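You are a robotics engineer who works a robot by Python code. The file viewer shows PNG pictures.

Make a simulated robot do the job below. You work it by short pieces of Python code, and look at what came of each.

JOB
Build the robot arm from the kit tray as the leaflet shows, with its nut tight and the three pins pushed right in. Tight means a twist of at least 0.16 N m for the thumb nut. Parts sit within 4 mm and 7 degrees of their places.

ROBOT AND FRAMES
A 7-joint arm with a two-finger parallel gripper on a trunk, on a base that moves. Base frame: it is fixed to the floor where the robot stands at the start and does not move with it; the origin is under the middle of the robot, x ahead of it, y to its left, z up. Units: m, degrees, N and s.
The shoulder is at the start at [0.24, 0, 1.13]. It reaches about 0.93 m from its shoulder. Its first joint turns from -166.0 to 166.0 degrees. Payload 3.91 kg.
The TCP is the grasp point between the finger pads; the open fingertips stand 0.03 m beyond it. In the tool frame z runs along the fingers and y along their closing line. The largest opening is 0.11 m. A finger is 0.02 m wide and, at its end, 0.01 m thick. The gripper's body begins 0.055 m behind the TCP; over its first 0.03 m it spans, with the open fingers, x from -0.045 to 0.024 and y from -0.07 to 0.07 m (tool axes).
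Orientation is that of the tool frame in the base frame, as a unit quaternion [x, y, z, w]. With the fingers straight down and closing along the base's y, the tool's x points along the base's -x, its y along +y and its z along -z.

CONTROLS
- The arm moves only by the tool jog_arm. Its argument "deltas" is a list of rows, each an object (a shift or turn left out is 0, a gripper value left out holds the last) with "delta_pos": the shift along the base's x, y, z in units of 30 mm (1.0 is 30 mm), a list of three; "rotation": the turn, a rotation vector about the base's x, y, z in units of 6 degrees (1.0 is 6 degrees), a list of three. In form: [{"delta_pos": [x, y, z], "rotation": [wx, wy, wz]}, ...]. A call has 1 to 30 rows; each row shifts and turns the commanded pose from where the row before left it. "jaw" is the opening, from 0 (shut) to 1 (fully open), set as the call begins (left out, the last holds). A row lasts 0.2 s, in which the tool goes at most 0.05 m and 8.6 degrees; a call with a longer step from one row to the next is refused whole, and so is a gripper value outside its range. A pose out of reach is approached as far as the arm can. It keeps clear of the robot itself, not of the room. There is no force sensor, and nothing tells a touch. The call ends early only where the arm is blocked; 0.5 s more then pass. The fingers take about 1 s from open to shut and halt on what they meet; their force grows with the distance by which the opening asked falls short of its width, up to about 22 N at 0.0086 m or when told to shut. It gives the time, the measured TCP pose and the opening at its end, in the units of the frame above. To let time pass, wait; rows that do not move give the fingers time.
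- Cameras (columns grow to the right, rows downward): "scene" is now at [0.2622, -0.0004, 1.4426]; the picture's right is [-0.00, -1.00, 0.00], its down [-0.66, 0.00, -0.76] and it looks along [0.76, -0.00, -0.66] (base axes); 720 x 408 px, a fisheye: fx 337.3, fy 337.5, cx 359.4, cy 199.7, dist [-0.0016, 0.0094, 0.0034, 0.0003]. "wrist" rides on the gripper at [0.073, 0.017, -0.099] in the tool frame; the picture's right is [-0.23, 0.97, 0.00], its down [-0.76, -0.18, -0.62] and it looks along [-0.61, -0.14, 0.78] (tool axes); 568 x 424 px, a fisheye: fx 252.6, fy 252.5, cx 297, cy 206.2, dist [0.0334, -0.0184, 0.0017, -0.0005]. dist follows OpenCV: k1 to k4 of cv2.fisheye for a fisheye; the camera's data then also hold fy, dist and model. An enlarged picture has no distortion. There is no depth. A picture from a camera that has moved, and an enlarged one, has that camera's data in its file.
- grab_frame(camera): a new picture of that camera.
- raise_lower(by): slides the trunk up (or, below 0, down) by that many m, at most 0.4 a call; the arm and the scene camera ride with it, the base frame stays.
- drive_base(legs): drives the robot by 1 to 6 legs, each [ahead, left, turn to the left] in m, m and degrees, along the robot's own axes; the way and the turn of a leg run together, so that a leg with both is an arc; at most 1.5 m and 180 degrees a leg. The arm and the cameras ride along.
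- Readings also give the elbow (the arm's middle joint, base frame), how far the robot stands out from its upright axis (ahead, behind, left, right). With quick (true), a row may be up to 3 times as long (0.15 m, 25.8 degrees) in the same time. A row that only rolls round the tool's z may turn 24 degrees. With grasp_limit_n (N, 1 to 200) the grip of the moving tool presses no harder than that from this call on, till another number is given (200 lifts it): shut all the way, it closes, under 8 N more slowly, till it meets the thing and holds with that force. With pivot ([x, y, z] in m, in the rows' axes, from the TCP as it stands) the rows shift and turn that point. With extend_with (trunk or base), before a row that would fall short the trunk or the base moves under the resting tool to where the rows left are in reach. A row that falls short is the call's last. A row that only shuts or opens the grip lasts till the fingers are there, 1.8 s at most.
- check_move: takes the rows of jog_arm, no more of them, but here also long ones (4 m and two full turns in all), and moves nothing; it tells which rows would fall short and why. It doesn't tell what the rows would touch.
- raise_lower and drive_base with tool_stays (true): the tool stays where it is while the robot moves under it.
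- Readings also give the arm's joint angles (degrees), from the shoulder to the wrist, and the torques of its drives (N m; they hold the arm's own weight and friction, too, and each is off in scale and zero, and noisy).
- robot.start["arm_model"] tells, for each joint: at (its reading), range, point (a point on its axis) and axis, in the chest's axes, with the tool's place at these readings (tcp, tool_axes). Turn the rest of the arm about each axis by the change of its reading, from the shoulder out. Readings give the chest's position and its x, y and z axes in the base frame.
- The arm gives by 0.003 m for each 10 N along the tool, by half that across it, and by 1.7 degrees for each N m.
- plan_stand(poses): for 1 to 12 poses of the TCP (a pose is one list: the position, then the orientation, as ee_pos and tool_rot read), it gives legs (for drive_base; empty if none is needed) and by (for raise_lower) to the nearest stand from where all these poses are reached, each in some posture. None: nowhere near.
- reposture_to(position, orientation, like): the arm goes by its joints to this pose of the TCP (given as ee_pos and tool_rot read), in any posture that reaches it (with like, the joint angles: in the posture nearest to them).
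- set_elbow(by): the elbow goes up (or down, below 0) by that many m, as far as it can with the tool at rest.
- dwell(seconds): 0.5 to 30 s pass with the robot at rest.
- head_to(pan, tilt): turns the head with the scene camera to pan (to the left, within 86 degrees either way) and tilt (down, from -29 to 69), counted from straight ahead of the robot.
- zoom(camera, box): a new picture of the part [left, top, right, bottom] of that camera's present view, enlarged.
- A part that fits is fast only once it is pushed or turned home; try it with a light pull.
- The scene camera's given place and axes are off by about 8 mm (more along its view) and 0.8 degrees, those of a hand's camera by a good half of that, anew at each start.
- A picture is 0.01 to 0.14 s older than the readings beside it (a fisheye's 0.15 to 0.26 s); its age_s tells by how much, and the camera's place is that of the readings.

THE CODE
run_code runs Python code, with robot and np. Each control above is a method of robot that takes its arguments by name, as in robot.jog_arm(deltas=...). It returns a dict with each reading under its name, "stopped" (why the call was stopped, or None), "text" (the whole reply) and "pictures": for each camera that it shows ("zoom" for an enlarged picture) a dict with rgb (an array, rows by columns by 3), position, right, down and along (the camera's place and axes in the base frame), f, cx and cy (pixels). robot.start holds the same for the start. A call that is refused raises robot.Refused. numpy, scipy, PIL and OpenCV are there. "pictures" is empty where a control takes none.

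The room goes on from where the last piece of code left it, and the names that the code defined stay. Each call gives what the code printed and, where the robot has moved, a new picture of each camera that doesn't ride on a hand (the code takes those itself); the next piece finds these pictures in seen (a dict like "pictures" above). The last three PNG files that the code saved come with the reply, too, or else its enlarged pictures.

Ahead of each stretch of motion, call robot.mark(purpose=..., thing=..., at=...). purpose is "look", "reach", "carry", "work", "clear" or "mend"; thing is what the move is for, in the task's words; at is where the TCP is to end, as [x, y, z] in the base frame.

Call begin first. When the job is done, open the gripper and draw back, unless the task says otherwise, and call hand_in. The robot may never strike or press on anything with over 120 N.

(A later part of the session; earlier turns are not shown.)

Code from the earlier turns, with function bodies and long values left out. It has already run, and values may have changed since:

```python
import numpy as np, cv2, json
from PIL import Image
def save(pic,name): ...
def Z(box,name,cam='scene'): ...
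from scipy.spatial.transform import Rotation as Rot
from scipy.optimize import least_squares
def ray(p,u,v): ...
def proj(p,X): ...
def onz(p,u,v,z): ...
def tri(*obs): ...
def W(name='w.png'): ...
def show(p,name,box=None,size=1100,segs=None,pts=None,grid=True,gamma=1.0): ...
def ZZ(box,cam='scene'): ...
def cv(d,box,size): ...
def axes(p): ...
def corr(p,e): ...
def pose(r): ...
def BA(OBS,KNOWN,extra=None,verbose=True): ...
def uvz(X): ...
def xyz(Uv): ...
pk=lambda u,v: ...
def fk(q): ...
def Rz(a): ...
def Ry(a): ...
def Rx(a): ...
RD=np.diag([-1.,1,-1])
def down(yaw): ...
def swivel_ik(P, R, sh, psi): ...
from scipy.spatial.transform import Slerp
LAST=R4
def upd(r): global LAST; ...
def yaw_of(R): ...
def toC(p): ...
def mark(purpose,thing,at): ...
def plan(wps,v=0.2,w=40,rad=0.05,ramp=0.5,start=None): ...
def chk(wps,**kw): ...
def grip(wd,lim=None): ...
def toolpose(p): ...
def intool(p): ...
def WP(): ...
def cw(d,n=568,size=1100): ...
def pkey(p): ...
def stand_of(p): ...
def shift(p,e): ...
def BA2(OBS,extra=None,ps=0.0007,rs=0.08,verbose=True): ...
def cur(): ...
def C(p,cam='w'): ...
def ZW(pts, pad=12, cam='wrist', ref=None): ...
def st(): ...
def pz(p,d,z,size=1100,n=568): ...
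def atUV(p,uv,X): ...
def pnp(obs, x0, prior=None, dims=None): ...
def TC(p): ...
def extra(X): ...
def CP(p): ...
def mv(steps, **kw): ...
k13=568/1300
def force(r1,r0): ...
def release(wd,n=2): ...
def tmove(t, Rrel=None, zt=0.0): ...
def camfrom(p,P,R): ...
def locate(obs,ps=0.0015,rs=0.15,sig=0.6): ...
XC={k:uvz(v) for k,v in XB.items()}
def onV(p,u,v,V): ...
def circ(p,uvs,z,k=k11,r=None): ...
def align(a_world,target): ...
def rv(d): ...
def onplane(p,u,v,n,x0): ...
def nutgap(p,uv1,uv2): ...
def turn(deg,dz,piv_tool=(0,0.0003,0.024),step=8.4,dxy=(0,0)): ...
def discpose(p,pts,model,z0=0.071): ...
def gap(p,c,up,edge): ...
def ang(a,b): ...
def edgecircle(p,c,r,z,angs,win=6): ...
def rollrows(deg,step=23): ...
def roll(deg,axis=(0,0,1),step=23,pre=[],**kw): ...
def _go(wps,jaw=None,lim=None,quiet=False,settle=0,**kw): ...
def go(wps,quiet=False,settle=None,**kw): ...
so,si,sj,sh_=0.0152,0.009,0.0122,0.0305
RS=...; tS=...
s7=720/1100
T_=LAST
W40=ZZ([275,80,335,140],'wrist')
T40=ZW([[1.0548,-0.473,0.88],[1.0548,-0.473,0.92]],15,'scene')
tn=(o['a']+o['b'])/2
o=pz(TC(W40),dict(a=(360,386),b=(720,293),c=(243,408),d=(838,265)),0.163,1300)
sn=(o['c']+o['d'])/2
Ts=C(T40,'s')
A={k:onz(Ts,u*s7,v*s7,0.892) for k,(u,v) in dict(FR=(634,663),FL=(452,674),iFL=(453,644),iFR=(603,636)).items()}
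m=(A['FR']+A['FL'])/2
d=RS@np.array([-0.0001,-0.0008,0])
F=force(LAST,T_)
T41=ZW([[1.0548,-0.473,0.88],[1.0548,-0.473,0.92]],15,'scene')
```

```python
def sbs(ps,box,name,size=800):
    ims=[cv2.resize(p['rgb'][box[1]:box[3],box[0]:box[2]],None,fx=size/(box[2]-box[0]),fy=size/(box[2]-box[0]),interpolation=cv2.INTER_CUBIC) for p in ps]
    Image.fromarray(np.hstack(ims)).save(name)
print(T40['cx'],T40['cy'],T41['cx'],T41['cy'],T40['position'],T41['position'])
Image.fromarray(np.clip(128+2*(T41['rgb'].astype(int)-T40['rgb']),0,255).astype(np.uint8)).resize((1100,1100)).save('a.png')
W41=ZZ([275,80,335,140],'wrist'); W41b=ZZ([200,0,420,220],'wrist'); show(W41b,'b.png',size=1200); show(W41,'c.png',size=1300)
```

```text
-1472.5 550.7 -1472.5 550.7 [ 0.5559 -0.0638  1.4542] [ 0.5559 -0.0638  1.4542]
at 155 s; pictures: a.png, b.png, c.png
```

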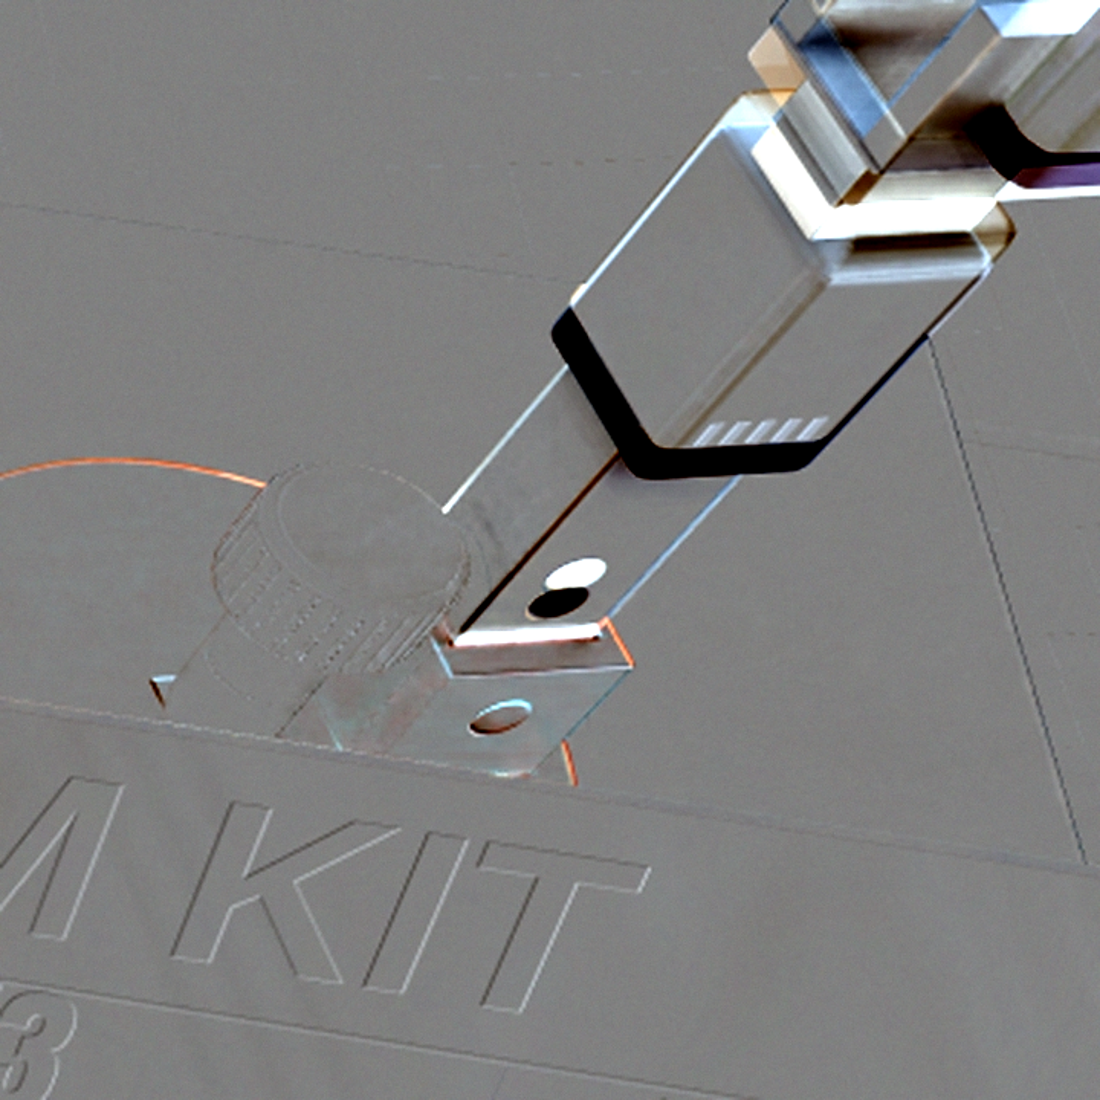

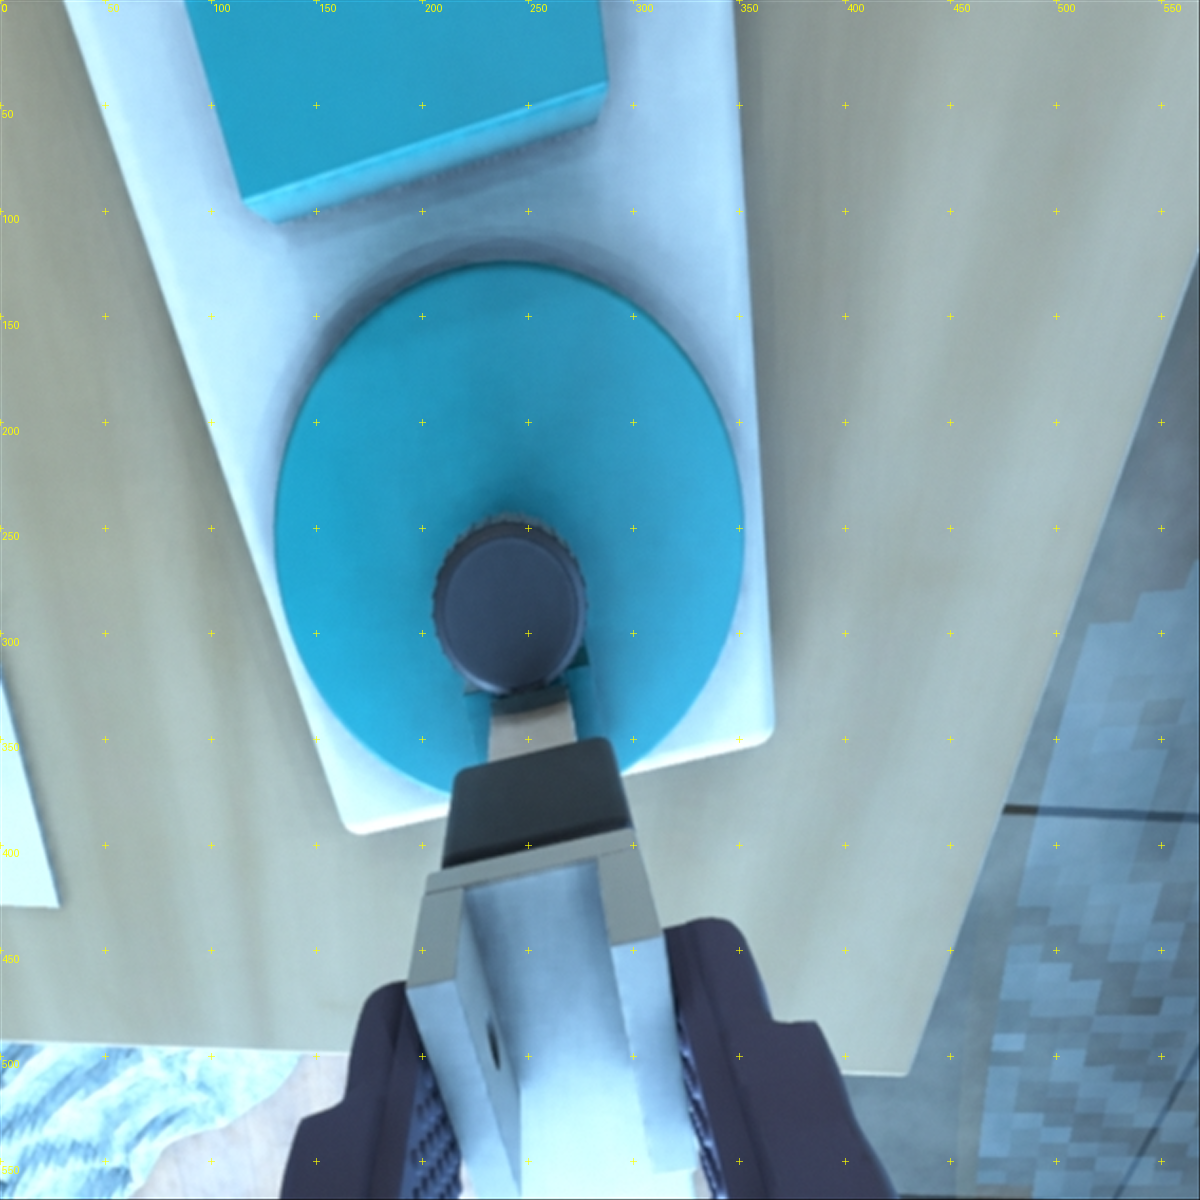

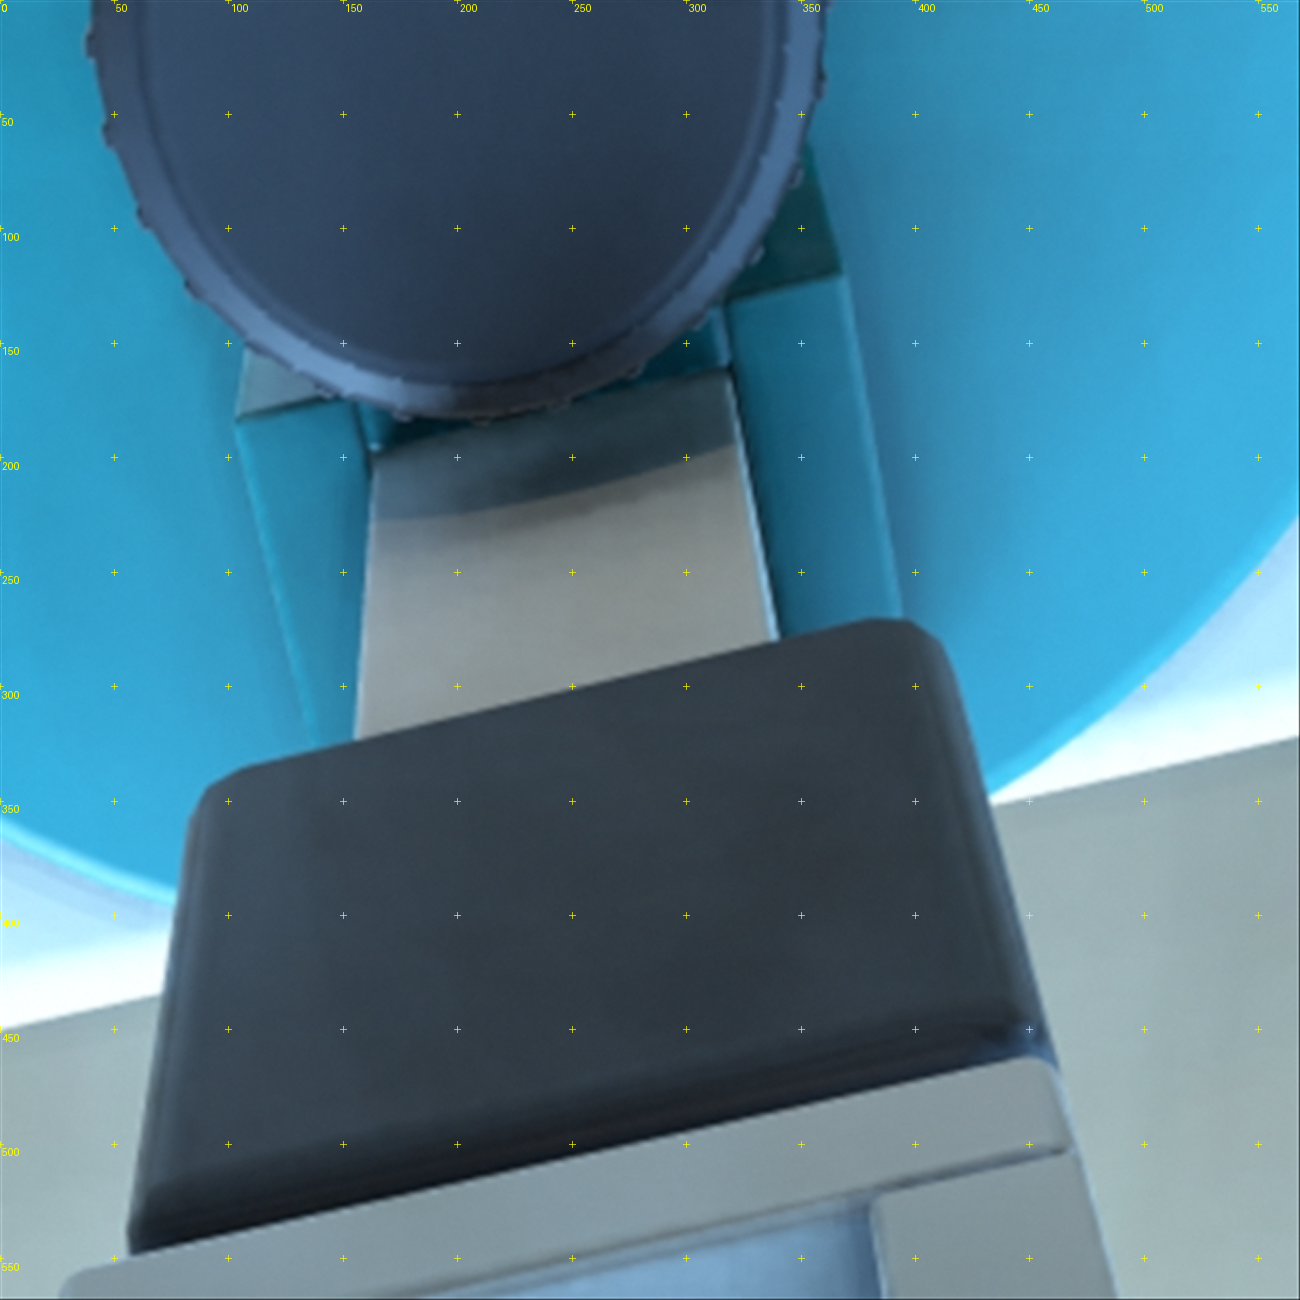

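```python
from scipy.ndimage import map_coordinates
def flow(p0,p1,box):
    g0=p0['rgb'].astype(np.float32); g1=p1['rgb'].astype(np.float32); ys,xs=np.mgrid[box[1]:box[3],box[0]:box[2]]
    a=g0[ys,xs]
    def f(d): return np.concatenate([(map_coordinates(g1[...,c],[ys+d[1],xs+d[0]],order=3)-a[...,c]).ravel() for c in range(3)])
    return least_squares(f,[0,0],loss='soft_l1',f_scale=8).x
Ts=C(T40,'s')
for n,box,X in [('pin hole',[300,450,355,485],tS+RS@[-so,0,-0.0132]),('sq hole',[92,436,112,452],tS+RS@[0.008,0.041,-0.0305]),('nut',[150,310,260,400],tS+RS@[0,0.033,0.02])]:
    f_=flow(T40,T41,box); J=np.stack([proj(Ts,X+RS@e*0.001)[0]-proj(Ts,X)[0] for e in np.eye(3)],1); print(n,f_,'px per mm (U,V,z)\n',J, 'as lateral',np.linalg.solve(J[:,:2],f_),'as drop',np.linalg.lstsq(J[:,2:],f_,rcond=None)[:2])
for p,zs_,nutp,sk in [(W40,0.163,[(90,20),(803,40),(470,398)],[(243,408),(838,265)]),(W41,0.1565,[(90,30),(824,50),(480,417)],[(235,421),(844,273)])]:
    c1=circ(TC(p),nutp,zs_-0.017,k13); o=[onz(TC(p),u*k13,v*k13,zs_) for u,v in sk]; print('socket edge - nut',(o[0]+o[1])[:2]/2-c1[:2],np.linalg.norm(o[0]-o[1]))
```

```text
pin hole [-1.7011  2.1133] px per mm (U,V,z)
 [[-1.7141 -3.8562  2.1114]
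 [-3.1651  0.2229 -2.3201]] as lateral [-0.6173  0.7155] as drop (array([-0.8632]), array([0.027]))
sq hole [-1.5665  1.6998] px per mm (U,V,z)
 [[-1.4713 -3.7211  1.7703]
 [-3.0292  0.2138 -2.2611]] as lateral [-0.517   0.6254] as drop (array([-0.8023]), array([0.0344]))
nut [-0.2826  0.0629] px per mm (U,V,z)
 [[-1.692  -3.9736  2.0672]
 [-3.1557  0.2249 -2.5397]] as lateral [-0.0144  0.0772] as drop (array([-0.0694]), array([0.0322]))
  circle z 0.14600000000000002 [ 0.0317 -0.0013  0.0161] res mm [-0. -0.  0.]
socket edge - nut [-0.0178  0.0002] 0.030589205128283583
  circle z 0.1395 [ 0.0324 -0.0006  0.0162] res mm [-0. -0.  0.]
socket edge - nut [-0.0174 -0.0003] 0.03056375547362531
at 155 s; pictures: none, as the robot has not moved
```

```python
import inspect
print(cur())
print(LAST.keys())
print(XC)
print(RS, tS)
print(RD)
```

```text
(array([ 1.0544, -0.474 ,  1.0486]), array([[-0.2725,  0.9622,  0.0048],
       [ 0.9622,  0.2725,  0.0029],
       [ 0.0015,  0.0054, -1.    ]]))
dict_keys(['stopped', 'text', 'clock', 'ee_pos', 'tool_rot', 'width', 'joint angles', 'joint torques', 'elbow', "joints allow a turn about the tool's z of", 'trunk travel left (down, up)', 'robot x, y, heading', 'stands out', 'chest position', 'chest axes', 'head pan, tilt', 'pictures'])
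{'bF': array([1.0891, 0.2498, 0.847 ]), 'bL': array([1.0461, 0.2884, 0.8469]), 'bN': array([1.0222, 0.2618, 0.8468]), 'bNb': array([1.0242, 0.2623, 0.8218]), 'cFL': array([0.9563, 0.2861, 0.8527]), 'cFR': array([0.9527, 0.2385, 0.8527]), 'cNL': array([0.887 , 0.2915, 0.8525]), 'cNR': array([0.8835, 0.2437, 0.8526]), 'hFL': array([0.9516, 0.0748, 0.8315]), 'hFR': array([0.9495, 0.0592, 0.8316]), 'hNR': array([0.9326, 0.0617, 0.8316]), 'hNL': array([0.9346, 0.0777, 0.8315]), 'sFL': array([0.9639, 0.1138, 0.8623]), 'sFR': array([0.9596, 0.0837, 0.8623]), 'sNR': array([0.93  , 0.0884, 0.8623]), 'sNL': array([0.9348, 0.1185, 0.8623]), 'colh': array([1.036 , 0.1643, 0.9574]), 'shFR': array([1.0669, 0.101 , 0.9456]), 'shNRb': array([1.0373, 0.0997, 0.9387]), 'ash': array([0.8228, 0.1246, 0.8448]), 'ah': array([0.8277, 0.0092, 0.8419]), 'aFL': array([0.8536, 0.139 , 0.856 ]), 'aFR': array([0.8539, 0.1085, 0.8558]), 'aNL': array([0.8252, 0.1394, 0.8559]), 'aNR': array([0.8249, 0.1088, 0.8559]), 'nut': array([ 1.0572, -0.0488,  0.8691]), 'p1': array([0.8526, 0.2741, 0.8687]), 'p2': array([0.8536, 0.2288, 0.8688]), 'p3': array([0.8549, 0.1838, 0.8687]), 'fL': array([0.8992, 0.211 , 0.8336]), 'fR': array([ 0.96  , -0.0564,  0.8337]), 'wFR': array([ 1.0789, -0.0113,  0.8354]), 'wNR': array([ 1.031 , -0.0129,  0.8345]), 'Lbl': array([ 0.7008, -0.1365,  0.8202]), 'Lbr': array([ 0.7026, -0.5611,  0.8202]), 'Ltl': array([ 0.8518, -0.1373,  1.0819]), 'Ltr': array([ 0.8529, -0.5583,  1.082 ]), 'foot': array([ 0.8919, -0.1375,  0.8206]), 'CBR': array([ 1.2071, -0.6113,  0.8191]), 'CFR': array([ 0.6666, -0.6121,  0.8191]), 'frNL': array([ 0.959 , -0.3288,  0.8618]), 'frNR': array([ 0.9589, -0.3705,  0.8618]), 'frFR': array([ 1.0228, -0.3705,  0.8616]), 'gus': array([ 0.8809, -0.2191,  0.8207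]), 'bR': array([1.0649, 0.223 , 0.8471]), 'kFoL': array([1.0346, 0.1812, 0.9715]), 'kFiL': array([1.0404, 0.1813, 0.9714]), 'kBiL': array([1.059 , 0.1819, 0.9714]), 'kBoL': array([1.0649, 0.182 , 0.9718]), 'kFiR': array([1.0416, 0.1463, 0.9718]), 'kFoR': array([1.0358, 0.146 , 0.9718]), 'kBoR': array([1.0658, 0.1468, 0.9717]), 'kBiR': array([1.0599, 0.1466, 0.9715]), 'frFL': array([ 1.0227, -0.3287,  0.8618]), 'fiFL': array([ 1.0205, -0.3312,  0.8618]), 'fiFR': array([ 1.0206, -0.3679,  0.8618]), 'fbFR': array([ 1.0226, -0.3704,  0.8493]), 'stud': array([ 0.9905, -0.4484,  0.8734]), 'qFL': array([ 0.9965, -0.4422,  0.8587]), 'qFR': array([ 0.9965, -0.4548,  0.8588]), 'qNL': array([ 0.9845, -0.4428,  0.8586]), 'footR': array([ 0.8937, -0.5547,  0.8206]), 'gusR': array([ 0.8827, -0.4709,  0.8206]), 'fbFL': array([ 1.0227, -0.3287,  0.8493])}
[[ 0.9625 -0.2715 -0.0011]
 [ 0.2715  0.9625  0.0003]
 [ 0.001  -0.0006  1.    ]] [ 1.0548 -0.473   0.892 ]
[[-1.  0.  0.]
 [ 0.  1.  0.]
 [ 0.  0. -1.]]
at 155 s; pictures: none, as the robot has not moved
```

```python
s0=ZW([tS+[0,0,0.135],tS+[0,0,-0.05],tS+[0,0.05,0],tS+[0,-0.07,0]],12,'scene')
show(s0,'s0.png')
w0=WP(); show(w0,'w0.png')
```

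```text
at 155 s; pictures: s0.png, w0.png
```

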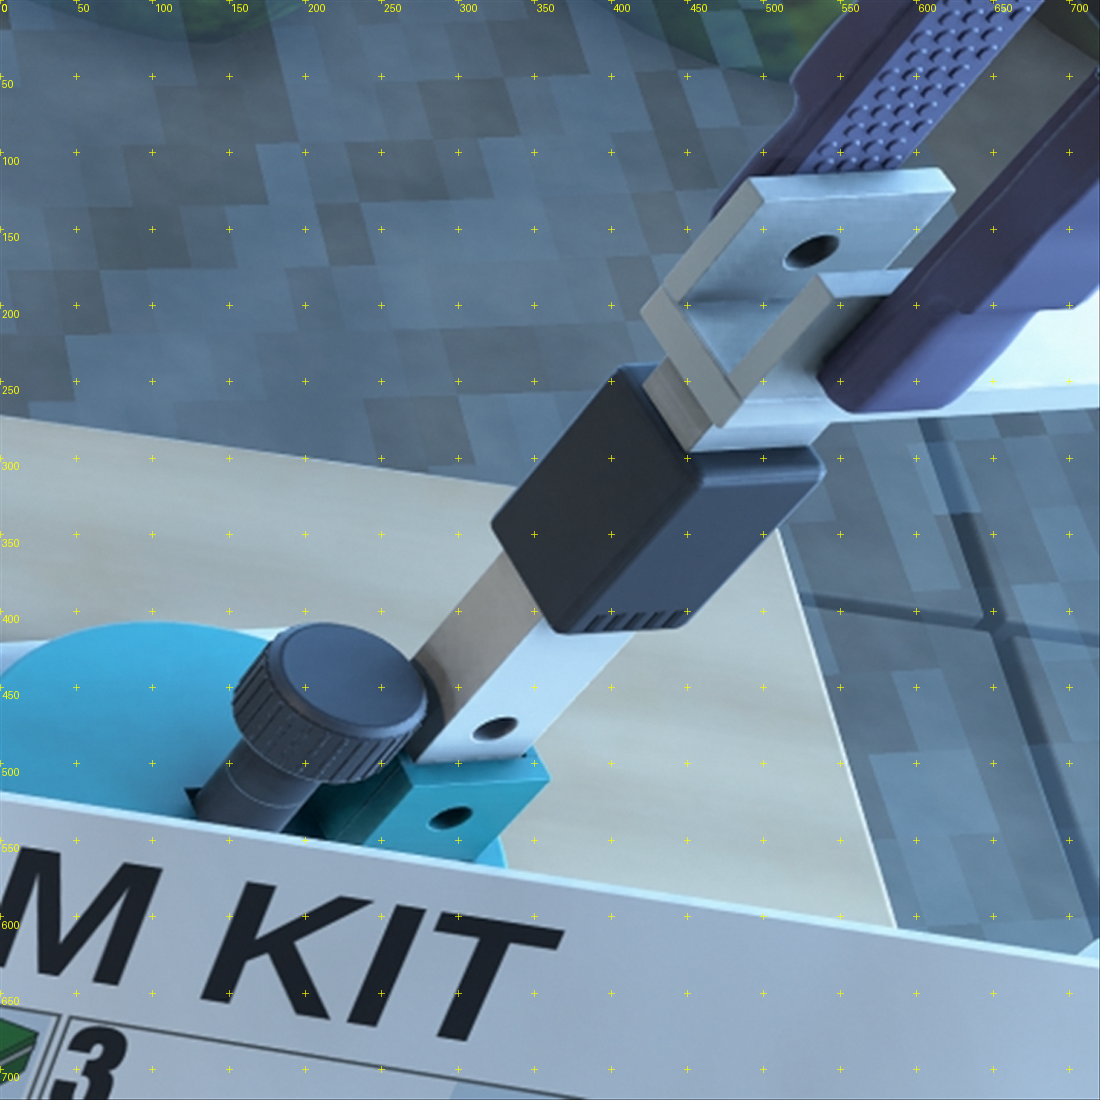

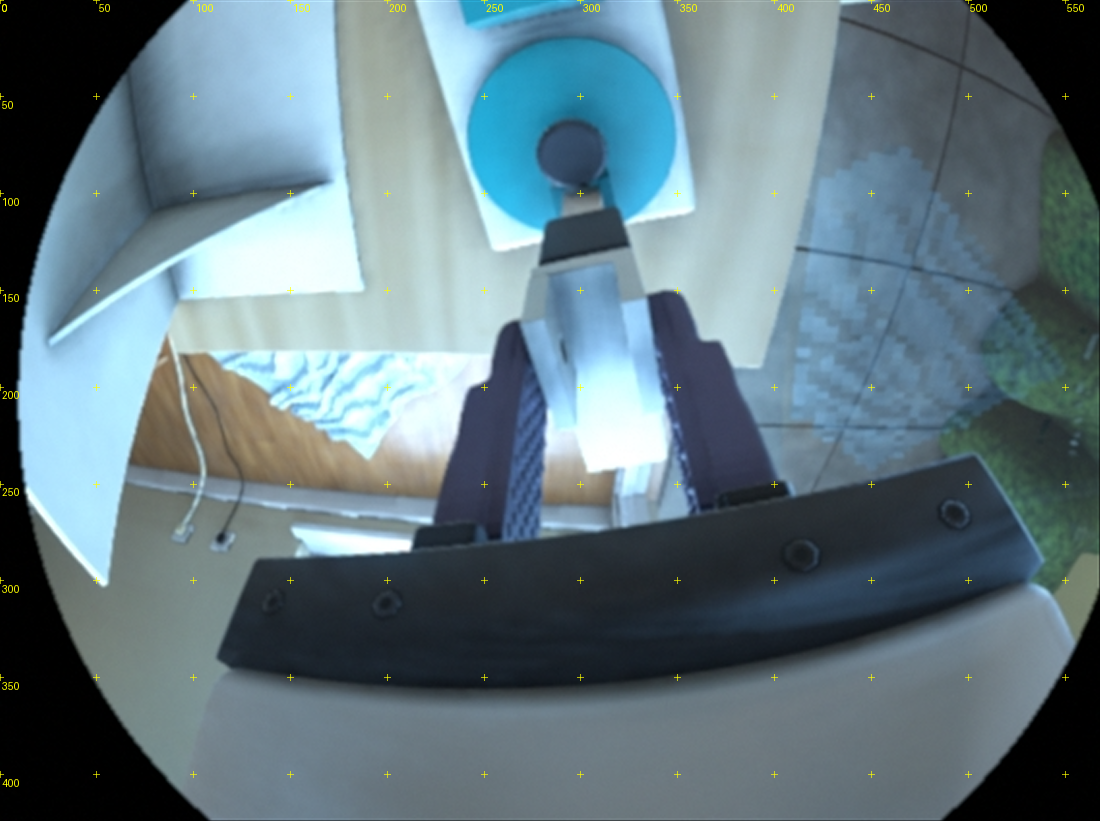

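```python
c=C(s0,'s'); k=720/1100
Up=RS[:,0]
a=onplane(c,495*k,729*k,Up,tS-Up*0.009); b=onplane(c,450*k,818*k,Up,tS-Up*0.0152); h=onplane(c,811*k,251*k,Up,tS+Up*0.0094)
print(a,b,h,RS.T@(a-tS),RS.T@(b-tS),RS.T@(h-tS))
print(T_)
```

```text
[ 1.047  -0.4785  0.9017] [ 1.0412 -0.4807  0.878 ] [ 1.0646 -0.4736  1.0222] [-0.009  -0.0032  0.0098] [-0.0152 -0.0038 -0.014 ] [ 0.0094 -0.0033  0.1302]
{'stopped': None, 'text': "clock: 151.2\nee_pos: [1.1012, -0.3466, 1.0679]\ntool_rot: [0.556, 0.831, 0.003, 0.001]\nwidth: 0.0305\njoint angles: [-4.2, 109.9, 99.7, 73.0, 68.5, 87.1, -172.6]\njoint torques: [-0.79, 20.39, -7.72, -3.36, 0.03, 0.02, 0.02]\nelbow: [0.8924, -0.0519, 1.2812]\njoints allow a turn about the tool's z of: [340.0, 0.0]\ntrunk travel left (down, up): [-0.678, 0.005]\nrobot x, y, heading: [0.3104, -0.1076, 6.3]\nstands out: [0.817, 0.34, 0.34, 0.375]\nchest position: [0.4525, -0.0913, 1.1617]\nchest axes: [[0.9938, 0.1112, 0.0], [-0.1112, 0.9938, 0.0], [0.0, 0.0, 1.0]]\nhead pan, tilt: [12.0, 55.0]", 'clock': 151.2, 'ee_pos': [1.1012, -0.3466, 1.0679], 'tool_rot': [0.556, 0.831, 0.003, 0.001], 'width': 0.0305, 'joint angles': [-4.2, 109.9, 99.7, 73.0, 68.5, 87.1, -172.6], 'joint torques': [-0.79, 20.39, -7.72, -3.36, 0.03, 0.02, 0.02], 'elbow': [0.8924, -0.0519, 1.2812], "joints allow a turn about the tool's z of": [340.0, 0.0], 'trunk travel left (down, up)': [-0.678, 0.005], 'robot x, y, heading': [0.3104, -0.1076, 6.3], 'stands out': [0.817, 0.34, 0.34, 0.375], 'chest position': [0.4525, -0.0913, 1.1617], 'chest axes': [[0.9938, 0.1112, 0.0], [-0.1112, 0.9938, 0.0], [0.0, 0.0, 1.0]], 'head pan, tilt': [12.0, 55.0], 'pictures': {}}
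at 155 s; pictures: none, as the robot has not moved
```

```python
mark('work','column into the turntable socket',[1.0544,-0.474,1.022])
mv([([0,0,-0.012],None),([0,0,-0.027],None)],v=[0.03,0.015],rad=0)
print(force(LAST,T_))
s1=ZW([tS+[0,0,0.135],tS+[0,0,-0.05],tS+[0,0.05,0],tS+[0,-0.07,0]],12,'scene'); show(s1,'s1.png')
s2=ZW([tS+[0,0,0.01],tS+[0,0,-0.03]],12,'scene'); show(s2,'s2.png',gamma=0.7)
```

```text
t 157.3 P [ 1.0548 -0.474   1.025 ] yaw 285.87 z-axis [ 0.0044  0.0043 -1.    ] w 0.0305 stop None | read-pic mm [-0.1 -0.4  0.1] 
  q [-3.2, 109.1, 105.4, 74.0, 67.5, 81.4, -172.6] elbow [ 0.8812 -0.1567  1.2698] chestz 1.1618 tq [-0.28, 15.85, -4.89, -2.36, 0.0, -0.32, -0.05]
  NOTE ["joints allow a turn about the tool's z of: [340.0, 0.0]"]
  rows 10 err mm [ 0.4 -0.   3.4] deg [0.08 0.02 0.06]
[-1.07  1.7   9.22 -0.04 -0.09 -0.07]
at 157 s; pictures: scene, s1.png, s2.png
```

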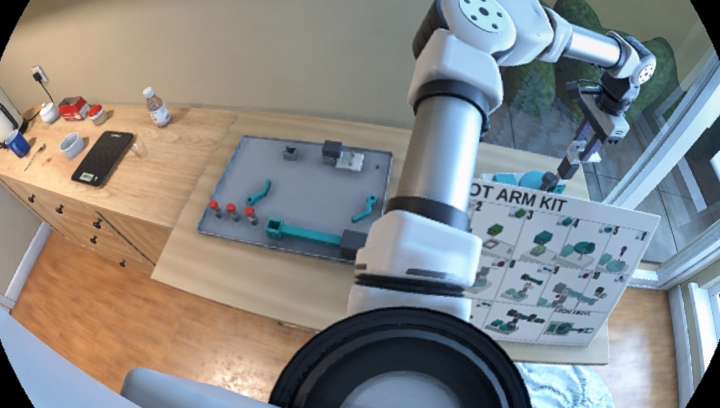

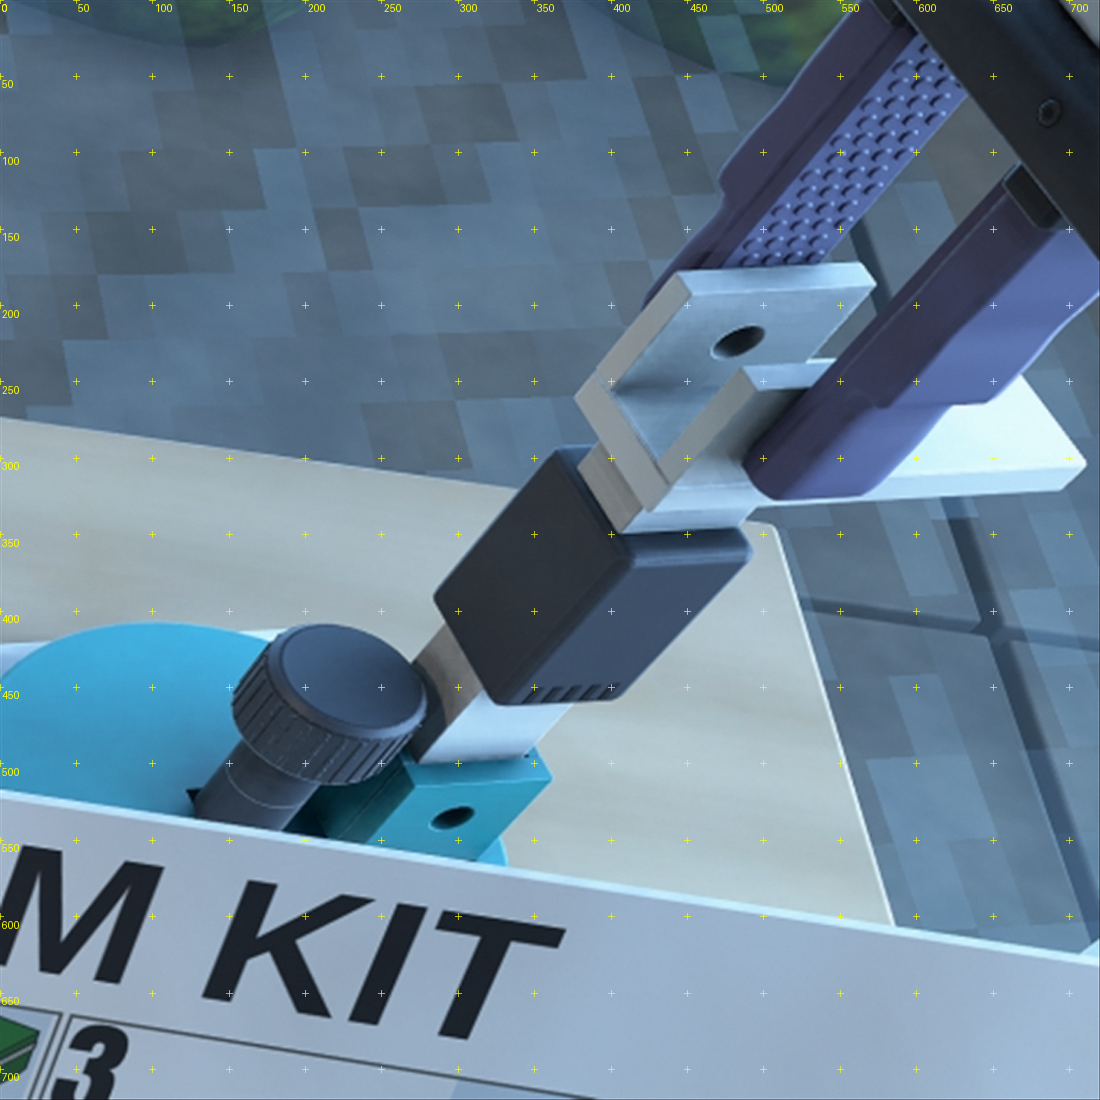

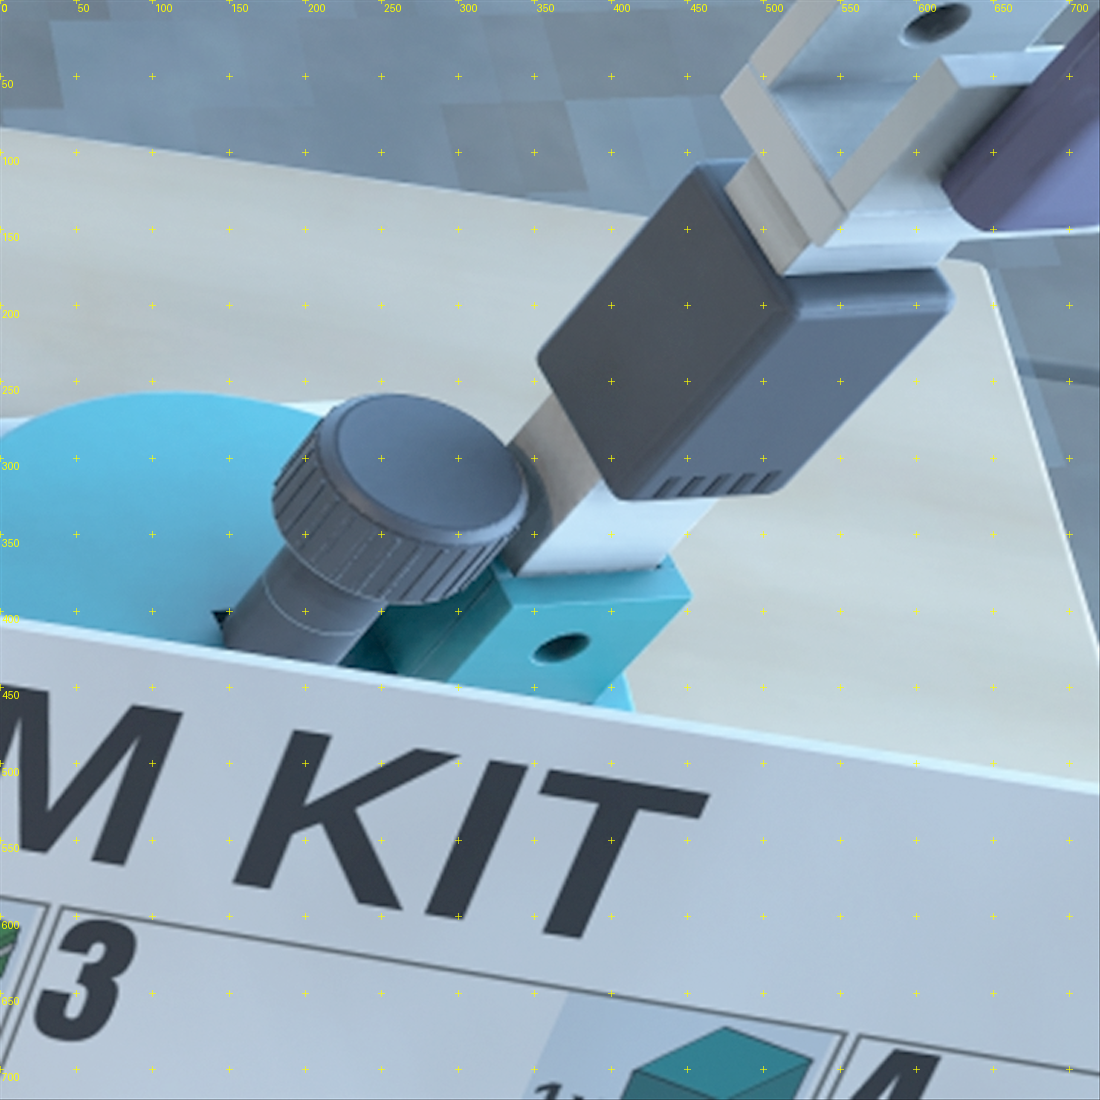

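```python
c=C(s1,'s'); k=720/1100
h=onplane(c,738*k,342*k,Up,tS+Up*0.0094); b=onplane(c,451*k,818*k,Up,tS-Up*0.0152)
print('fork hole',RS.T@(h-tS),'socket hole',RS.T@(b-tS))
for nm,(u,v),off in [('shelf FR top',(1086,462),-0.0153),('shelf FR bot',(1062,489),-0.0153),('fork FL top',(760,391),-0.0153),('fork FL bot',(648,512),-0.0153),('block FL bot',(497,704),-0.0153),('block FR bot',(618,698),-0.0153),('block FR top',(752,553),-0.0153),('sock FR top',(551,777),-0.0152),('sock FL top',(412,785),-0.0152)]:
    print(nm,RS.T@(onplane(c,u*k,v*k,Up,tS+Up*off)-tS))
for j in robot.start['arm_model']['joints'] if isinstance(robot.start['arm_model'],dict) and 'joints' in robot.start['arm_model'] else [robot.start['arm_model']]: print(j)
print(Ry(-70)@down(180))
SHn=uvz(LAST['chest position'])+np.array([0.1,0,0]); print(SHn)
def pickR(h,a): return Rz(h)@Ry(-(90-a))@down(180)
for h_ in (-20,0,20,45):
  for nm in ('p1','p3'):
    R=pickR(h_,20); P=XC[nm]-R@np.array([-0.0018,0,0.0208])
    for psi in (30,60,90):
        r=swivel_ik(P,R,SHn,psi); print(h_,nm,psi,None if r is None else (r[0],r[1]))
```

```text
fork hole [ 0.0094 -0.0043  0.1068] socket hole [-0.0152 -0.0038 -0.0136]
shelf FR top [-0.0153 -0.0669  0.0951]
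shelf FR bot [-0.0153 -0.0677  0.0875]
fork FL top [-0.0153  0.0125  0.1203]
fork FL bot [-0.0153  0.0135  0.0874]
block FL bot [-0.0153  0.0094  0.0278]
block FR bot [-0.0153 -0.0164  0.0275]
block FR top [-0.0153 -0.0159  0.0731]
sock FR top [-0.0152 -0.0183 -0.0001]
sock FL top [-0.0152  0.0122 -0.0001]
{'at': [-113.88, 93.41, 62.78, 134.93, 67.67, 106.33, 154.88], 'range': [[-164.0, 164.0], [-66.0, 124.0], [-147.0, 147.0], [2.0, 147.0], [-164.0, 164.0], [-115.0, 115.0], [-172.0, 172.0]], 'point': [[0.1, 0.0, 0.1], [0.1, 0.0, 0.0], [0.0564, 0.0986, 0.0064], [-0.0164, 0.3404, 0.0376], [0.0941, 0.3246, 0.0828], [0.3068, 0.2249, 0.1516], [0.3068, 0.2249, 0.0816]], 'axis': [[0.0, 0.0, -1.0], [0.9144, 0.4049, 0.0], [-0.4042, 0.9127, 0.0596], [0.3967, 0.2336, -0.8877], [0.8689, -0.4074, 0.2811], [0.4245, 0.9054, 0.0], [0.0, -0.0001, -1.0]], 'slides': [False, False, False, False, False, False, False], 'tcp': [0.3068, 0.2249, -0.0534], 'tool_axes': [[-1.0, 0.0, 0.0], [0.0, 1.0, -0.0001], [0.0, -0.0001, -1.0]]}
[[ 0.342  -0.      0.9397]
 [-0.     -1.      0.    ]
 [ 0.9397 -0.     -0.342 ]]
[ 0.5383 -0.142   1.1618]
-20 p1 30 (array([-116.,   94.,  127.,   93.,  -13.,   42.,  124.]), array([0.4069, 0.1948, 1.1638]))
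-20 p1 60 (array([-99., 108., 151.,  93., -51.,  54., 148.]), array([0.4992, 0.2079, 1.2436]))
-20 p1 90 (array([-77., 114., 180.,  93., -77.,  74., 159.]), array([0.6175, 0.1928, 1.2729]))
-20 p3 30 (array([-119.,   96.,  129.,  111.,  -21.,   30.,  134.]), array([0.3861, 0.1855, 1.1773]))
-20 p3 60 (array([-100.,  112.,  151.,  111.,  -62.,   47.,  164.]), array([0.496 , 0.2012, 1.2671]))
-20 p3 90 (array([-74., 118., 180., 111., -84.,  71., 172.]), array([0.6331, 0.1783, 1.2999]))
0 p1 30 (array([-121.,   96.,  129.,  108.,  -50.,   21.,  153.]), array([0.3766, 0.181 , 1.1758]))
0 p1 60 (array([-102.,  111.,  151.,  108.,  -83.,   44.,  171.]), array([0.4834, 0.2002, 1.2645]))
0 p1 90 (array([ -76.,  118.,  180.,  108., -100.,   68.,  170.]), array([0.6187, 0.1835, 1.2969]))
0 p3 30 (array([-122.,   97.,  132.,  123.,  -86.,   19., -167.]), array([0.3681, 0.1763, 1.1818]))
0 p3 60 (array([-101.,  113.,  153.,  123.,  -99.,   46., -169.]), array([0.4904, 0.198 , 1.2749]))
0 p3 90 (array([ -72.,  120.,  180.,  123., -109.,   71., -176.]), array([0.6397, 0.1722, 1.3089]))
20 p1 30 (array([-120.,   97.,  131.,  120., -126.,   27., -139.]), array([0.3787, 0.1817, 1.1812]))
20 p1 60 (array([-100.,  113.,  152.,  120., -122.,   49., -162.]), array([0.498 , 0.1993, 1.2739]))
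20 p1 90 (array([ -71.,  119.,  180.,  120., -129.,   70., -180.]), array([0.6437, 0.1715, 1.3078]))
20 p3 30 (array([-118.,   97.,  136.,  133., -136.,   40., -125.]), array([0.3898, 0.1871, 1.18  ]))
20 p3 60 (array([ -95.,  113.,  154.,  133., -132.,   60., -149.]), array([0.5242, 0.2021, 1.2718]))
20 p3 90 (array([ -65.,  119.,  180.,  133., -138.,   80., -170.]), array([0.6782, 0.1588, 1.3053]))
45 p1 30 (array([-110.,   97.,  134.,  128., -159.,   61., -123.]), array([0.4397, 0.2052, 1.1817]))
45 p1 60 (array([ -88.,  113.,  153.,  128., -161.,   71., -151.]), array([0.5689, 0.2   , 1.2747]))
45 p1 90 (array([ -58.,  120., -180.,  128., -167.,   78., -178.]), array([0.712 , 0.1389, 1.3088]))
45 p3 30 (array([-101.,   96.,  139.,  138., -160.,   79., -125.]), array([0.4922, 0.2163, 1.1759]))
45 p3 60 (array([ -77.,  112.,  156.,  138., -168.,   87., -152.]), array([0.6319, 0.1916, 1.2647]))
45 p3 90 (array([ -47.,  118., -180.,  138., -179.,   90., -179.]), array([0.7689, 0.1012, 1.2971]))
at 157 s; pictures: none, as the robot has not moved
```

```python
from scipy.spatial import cKDTree
def boxpts(lo,hi,st=0.004):
    lo=np.array(lo,float);hi=np.array(hi,float); g=[np.linspace(lo[i],hi[i],max(2,int(np.ceil((hi[i]-lo[i])/st))+1)) for i in range(3)]
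    G=np.stack(np.meshgrid(*g,indexing='ij'),-1).reshape(-1,3); m=(np.isclose(G,lo)|np.isclose(G,hi)).any(1); return G[m]
def cylpts(c,r,z0,z1,st=0.004):
    o=[]
    for rr in np.linspace(0,r,int(r/st)+2):
        n=max(1,int(2*np.pi*rr/st)); a=np.arange(n)*2*np.pi/n
        for z in (np.linspace(z0,z1,int(abs(z1-z0)/st)+2) if rr>r-1e-9 else (z0,z1)): o.append(np.c_[c[0]+rr*np.cos(a),c[1]+rr*np.sin(a),np.full(n,z)])
    return np.vstack(o)
lf=[[0.704+0.603*(z-0.822)-d,v,z] for z in np.arange(0.82,1.083,0.004) for v in np.arange(-0.558,-0.135,0.004) for d in (0.002,0.006)]
for v in (-0.219,-0.471):
    lf+=[[u,v,z] for z in np.arange(0.824,1.035,0.004) for u in np.arange(0.884-0.259*(z-0.824),0.704+0.603*(z-0.822),-0.004)]
OB={'leaflet':np.array(lf)}
def inS(p): return tS+p@RS.T
OB['column']=inS(np.vstack([boxpts([-.0153,-.0153,-.03],[.0153,.0153,0],.002),boxpts([-.009,-.012,0],[.009,.012,.09],.002),boxpts([-.014,-.014,.028],[.014,.014,.075],.002),boxpts([-.0153,-.018,.0875],[.0153,.018,.1205],.002),boxpts([-.0153,-.064,.0875],[.0153,.018,.095],.002)]))
OB['base']=np.vstack([cylpts((1.0458,-0.4409),0.016,0.897,0.911,.002),cylpts((1.0458,-0.4409),0.0575,0.85,0.8615,.002),inS(boxpts([-.04,.10,-.04],[.04,.16,-.0105]))])
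OB['beam']=np.vstack([boxpts([.825,.109,.822],[.854,.14,.8565]),boxpts([.828,-.02,.822],[.848,.11,.852]),boxpts([.82,-.068,.822],[.857,-.018,.868])])
OB['rim']=np.vstack([boxpts([.787,-.085,.82],[.793,.31,.832]),boxpts([.787,-.088,.82],[1.1,-.082,.832]),boxpts([.787,.307,.82],[1.1,.313,.832])])
KD={k:cKDTree(v) for k,v in OB.items()}
def handpts(w):
    return {'fing':np.vstack([boxpts([-.0093,s*w/2 if s>0 else -w/2-.011,0.005],[.0093,w/2+.011 if s>0 else -w/2,.03]) for s in (1,-1)]+[boxpts([-.0105,w/2 if s>0 else -w/2-.018,-.055],[.0105,w/2+.018 if s>0 else -w/2,.005]) for s in (1,-1)]),
     'body':boxpts([-.024,-.06,-.10],[.024,.06,-.055]),'box':boxpts([-.045,-.021,-.10],[-.02,.021,-.055]),'cam':boxpts([.03,-.001,-.135],[.105,.039,-.09]),'link':cylpts((0,0),.04,-.205,-.10,.008)}
def dik(q,Xs,Qs,ch):
    q=np.array(q,float); out=[]; rg=np.array(robot.start['arm_model']['range'])
    for X,Q in zip(Xs,Qs):
        for it in range(12):
            p,R,pts,ax=fk(q); e=np.r_[X-ch-p,(Q*Rot.from_matrix(R).inv()).as_rotvec()*0.2]
            J=np.stack([np.r_[np.cross(ax[i],p-pts[i]),ax[i]*0.2] for i in range(7)],1)
            dq=J.T@np.linalg.solve(J@J.T+1e-4*np.eye(6),e); dq*=min(1,0.08/(np.abs(dq).max()+1e-9))
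            q=np.clip(q+np.degrees(dq),rg[:,0],rg[:,1])
        out.append((q.copy(),pts[3]+ch,np.linalg.norm(e)))
    return out
def clear(wps,w_=0.03,q0=None,every=1,**kw):
    kw.setdefault('w',42); rows,Xs,Qs=plan(wps,**kw); ch=uvz(LAST['chest position']); H=handpts(w_)
    S=dik(LAST['joint angles'] if q0 is None else q0,Xs,Qs,ch)
    for i,(X,Q,(q,E,er)) in enumerate(zip(Xs,Qs,S)):
        if i%every and i!=len(Xs)-1: continue
        R=Q.as_matrix(); ds=[]; Wp=X-R[:,2]*0.205
        for kn,kd in KD.items():
            for hn,hp in H.items(): ds.append((kd.query(X+hp@R.T,distance_upper_bound=0.2)[0].min(),hn+'-'+kn))
            ds.append((kd.query(Wp)[0]-0.06,'j6-'+kn)); ds.append((kd.query(Wp+np.linspace(0,1,20)[:,None]*(E-Wp))[0].min()-0.045,'fore-'+kn))
        ds.sort(); print(i,X.round(3),q.round(0),'E',E.round(2),'er%.3f'%er,[(n,int(d*1e3)) for d,n in ds[:3] if d<0.1])
    return S[-1][0]
HT=np.array([-0.0018,0,0.0208])
Rp=pickR(30,20); Pg=XC['p3']-Rp@HT; Ppre=Pg-Rp[:,2]*0.035+[0,0,0.004]
P0,R0=cur(); sl=Slerp([0,1],Rot.from_matrix([R0,Rp])); print(np.degrees((Rot.from_matrix(Rp@R0.T)).magnitude()),Pg,Ppre)
wps=[(P0+[0,0,0.075],R0),([0.99,-0.2,1.11],sl(0.3).as_matrix()),([0.86,0.10,0.99],sl(0.85).as_matrix()),(Ppre,Rp)]
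qp=clear(wps,0.045,v=[0.12,0.25,0.25,0.15],rad=[0.02,0.1,0.06])
chk(wps,v=[0.12,0.25,0.25,0.15],rad=[0.02,0.1,0.06],w=42)
```

```text
99.26557583043969 [0.8386 0.1743 0.8775] [0.8101 0.1579 0.8935]
0 [ 1.055 -0.474  1.025] [  -3.  110.  106.   74.   67.   81. -172.] E [ 0.88 -0.16  1.27] er0.002 [('fing-column', 7), ('body-column', 67), ('box-column', 67)]
1 [ 1.055 -0.474  1.03 ] [  -3.  110.  106.   74.   66.   81. -172.] E [ 0.88 -0.16  1.28] er0.001 [('fing-column', 7), ('body-column', 72), ('box-column', 72)]
2 [ 1.055 -0.474  1.044] [  -3.  111.  105.   73.   65.   82. -172.] E [ 0.88 -0.16  1.28] er0.000 [('fing-column', 7), ('body-column', 86), ('box-column', 86)]
3 [ 1.055 -0.474  1.067] [  -3.  113.  104.   72.   64.   84. -171.] E [ 0.88 -0.16  1.29] er0.000 [('fing-column', 25)]
4 [ 1.054 -0.472  1.091] [  -3.  114.  103.   71.   63.   86. -171.] E [ 0.87 -0.16  1.3 ] er0.000 [('fing-column', 48)]
5 [ 1.045 -0.433  1.101] [  -8.  117.  102.   78.   63.   87. -169.] E [ 0.86 -0.13  1.32] er0.000 [('fing-column', 60)]
6 [ 1.034 -0.385  1.103] [ -15.  120.  101.   87.   64.   87. -166.] E [ 0.85 -0.09  1.34] er0.000 [('fing-column', 89)]
7 [ 1.022 -0.336  1.105] [ -23.  123.  100.   95.   66.   86. -163.] E [ 0.83 -0.06  1.36] er0.000 []
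8 [ 1.011 -0.288  1.107] [ -30.  124.   96.  102.   70.   88. -161.] E [ 0.82 -0.02  1.36] er0.001 []
9 [ 0.998 -0.24   1.105] [ -38.  124.   93.  110.   74.   89. -158.] E [0.8  0.02 1.36] er0.000 [('body-leaflet', 93)]
10 [ 0.983 -0.192  1.099] [ -46.  124.   90.  117.   79.   89. -154.] E [0.77 0.05 1.36] er0.000 [('body-leaflet', 72), ('fing-leaflet', 84)]
11 [ 0.966 -0.147  1.087] [ -54.  124.   89.  125.   86.   88. -151.] E [0.74 0.08 1.36] er0.000 [('body-leaflet', 45), ('fing-leaflet', 63), ('box-leaflet', 74)]
12 [ 0.948 -0.103  1.071] [ -61.  124.   90.  134.   95.   87. -148.] E [0.71 0.1  1.36] er0.000 [('body-leaflet', 18), ('fing-leaflet', 41), ('box-leaflet', 42)]
13 [ 0.929 -0.06   1.054] [ -69.  124.   92.  141.  105.   84. -145.] E [0.68 0.12 1.36] er0.000 [('box-leaflet', 13), ('link-leaflet', 25), ('body-leaflet', 34)]
14 [ 0.911 -0.017  1.037] [ -76.  124.   97.  147.  119.   82. -142.] E [0.64 0.14 1.36] er0.003 [('box-leaflet', 28), ('link-leaflet', 30), ('body-leaflet', 44)]
15 [0.892 0.026 1.02 ] [ -85.  124.  104.  147.  136.   78. -139.] E [0.6  0.16 1.36] er0.043 [('j6-leaflet', 57), ('body-leaflet', 61), ('link-leaflet', 61)]
16 [0.873 0.068 1.001] [ -93.  123.  114.  147.  156.   73. -137.] E [0.56 0.17 1.35] er0.066 [('j6-leaflet', 89), ('body-leaflet', 99)]
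17 [0.856 0.1   0.978] [ -98.  120.  124.  147.  164.   71. -135.] E [0.52 0.18 1.32] er0.078 [('fing-beam', 95)]
18 [0.843 0.118 0.957] [-101.  117.  130.  147.  164.   71. -134.] E [0.5  0.19 1.3 ] er0.115 [('fing-beam', 78), ('box-beam', 94)]
19 [0.831 0.133 0.934] [-103.  114.  136.  147.  164.   72. -133.] E [0.49 0.19 1.28] er0.155 [('fing-beam', 59), ('box-beam', 76), ('box-rim', 84)]
20 [0.82  0.147 0.912] [-105.  111.  141.  147.  164.   73. -132.] E [0.47 0.2  1.27] er0.196 [('fing-beam', 36), ('box-rim', 60), ('box-beam', 64)]
21 [0.812 0.155 0.898] [-106.  110.  145.  147.  164.   74. -132.] E [0.46 0.2  1.26] er0.227 [('fing-beam', 22), ('box-rim', 48), ('fing-rim', 52)]
22 [0.81  0.158 0.893] [-106.  110.  147.  147.  164.   75. -132.] E [0.46 0.2  1.26] er0.245 [('fing-beam', 18), ('box-rim', 45), ('fing-rim', 47)]
22 rows: would fall short: row 14, 15, 16, 17, 18, 19, 20, 21 (row 14: joint 4 at its end (1 is at the shoulder); short by 0.006 m and 1.0 degrees; the last pose is in reach with the trunk moved by -0.35 m; with extend_with the robot looks for a place from which the rows are in reach)
at 157 s; pictures: scene
```

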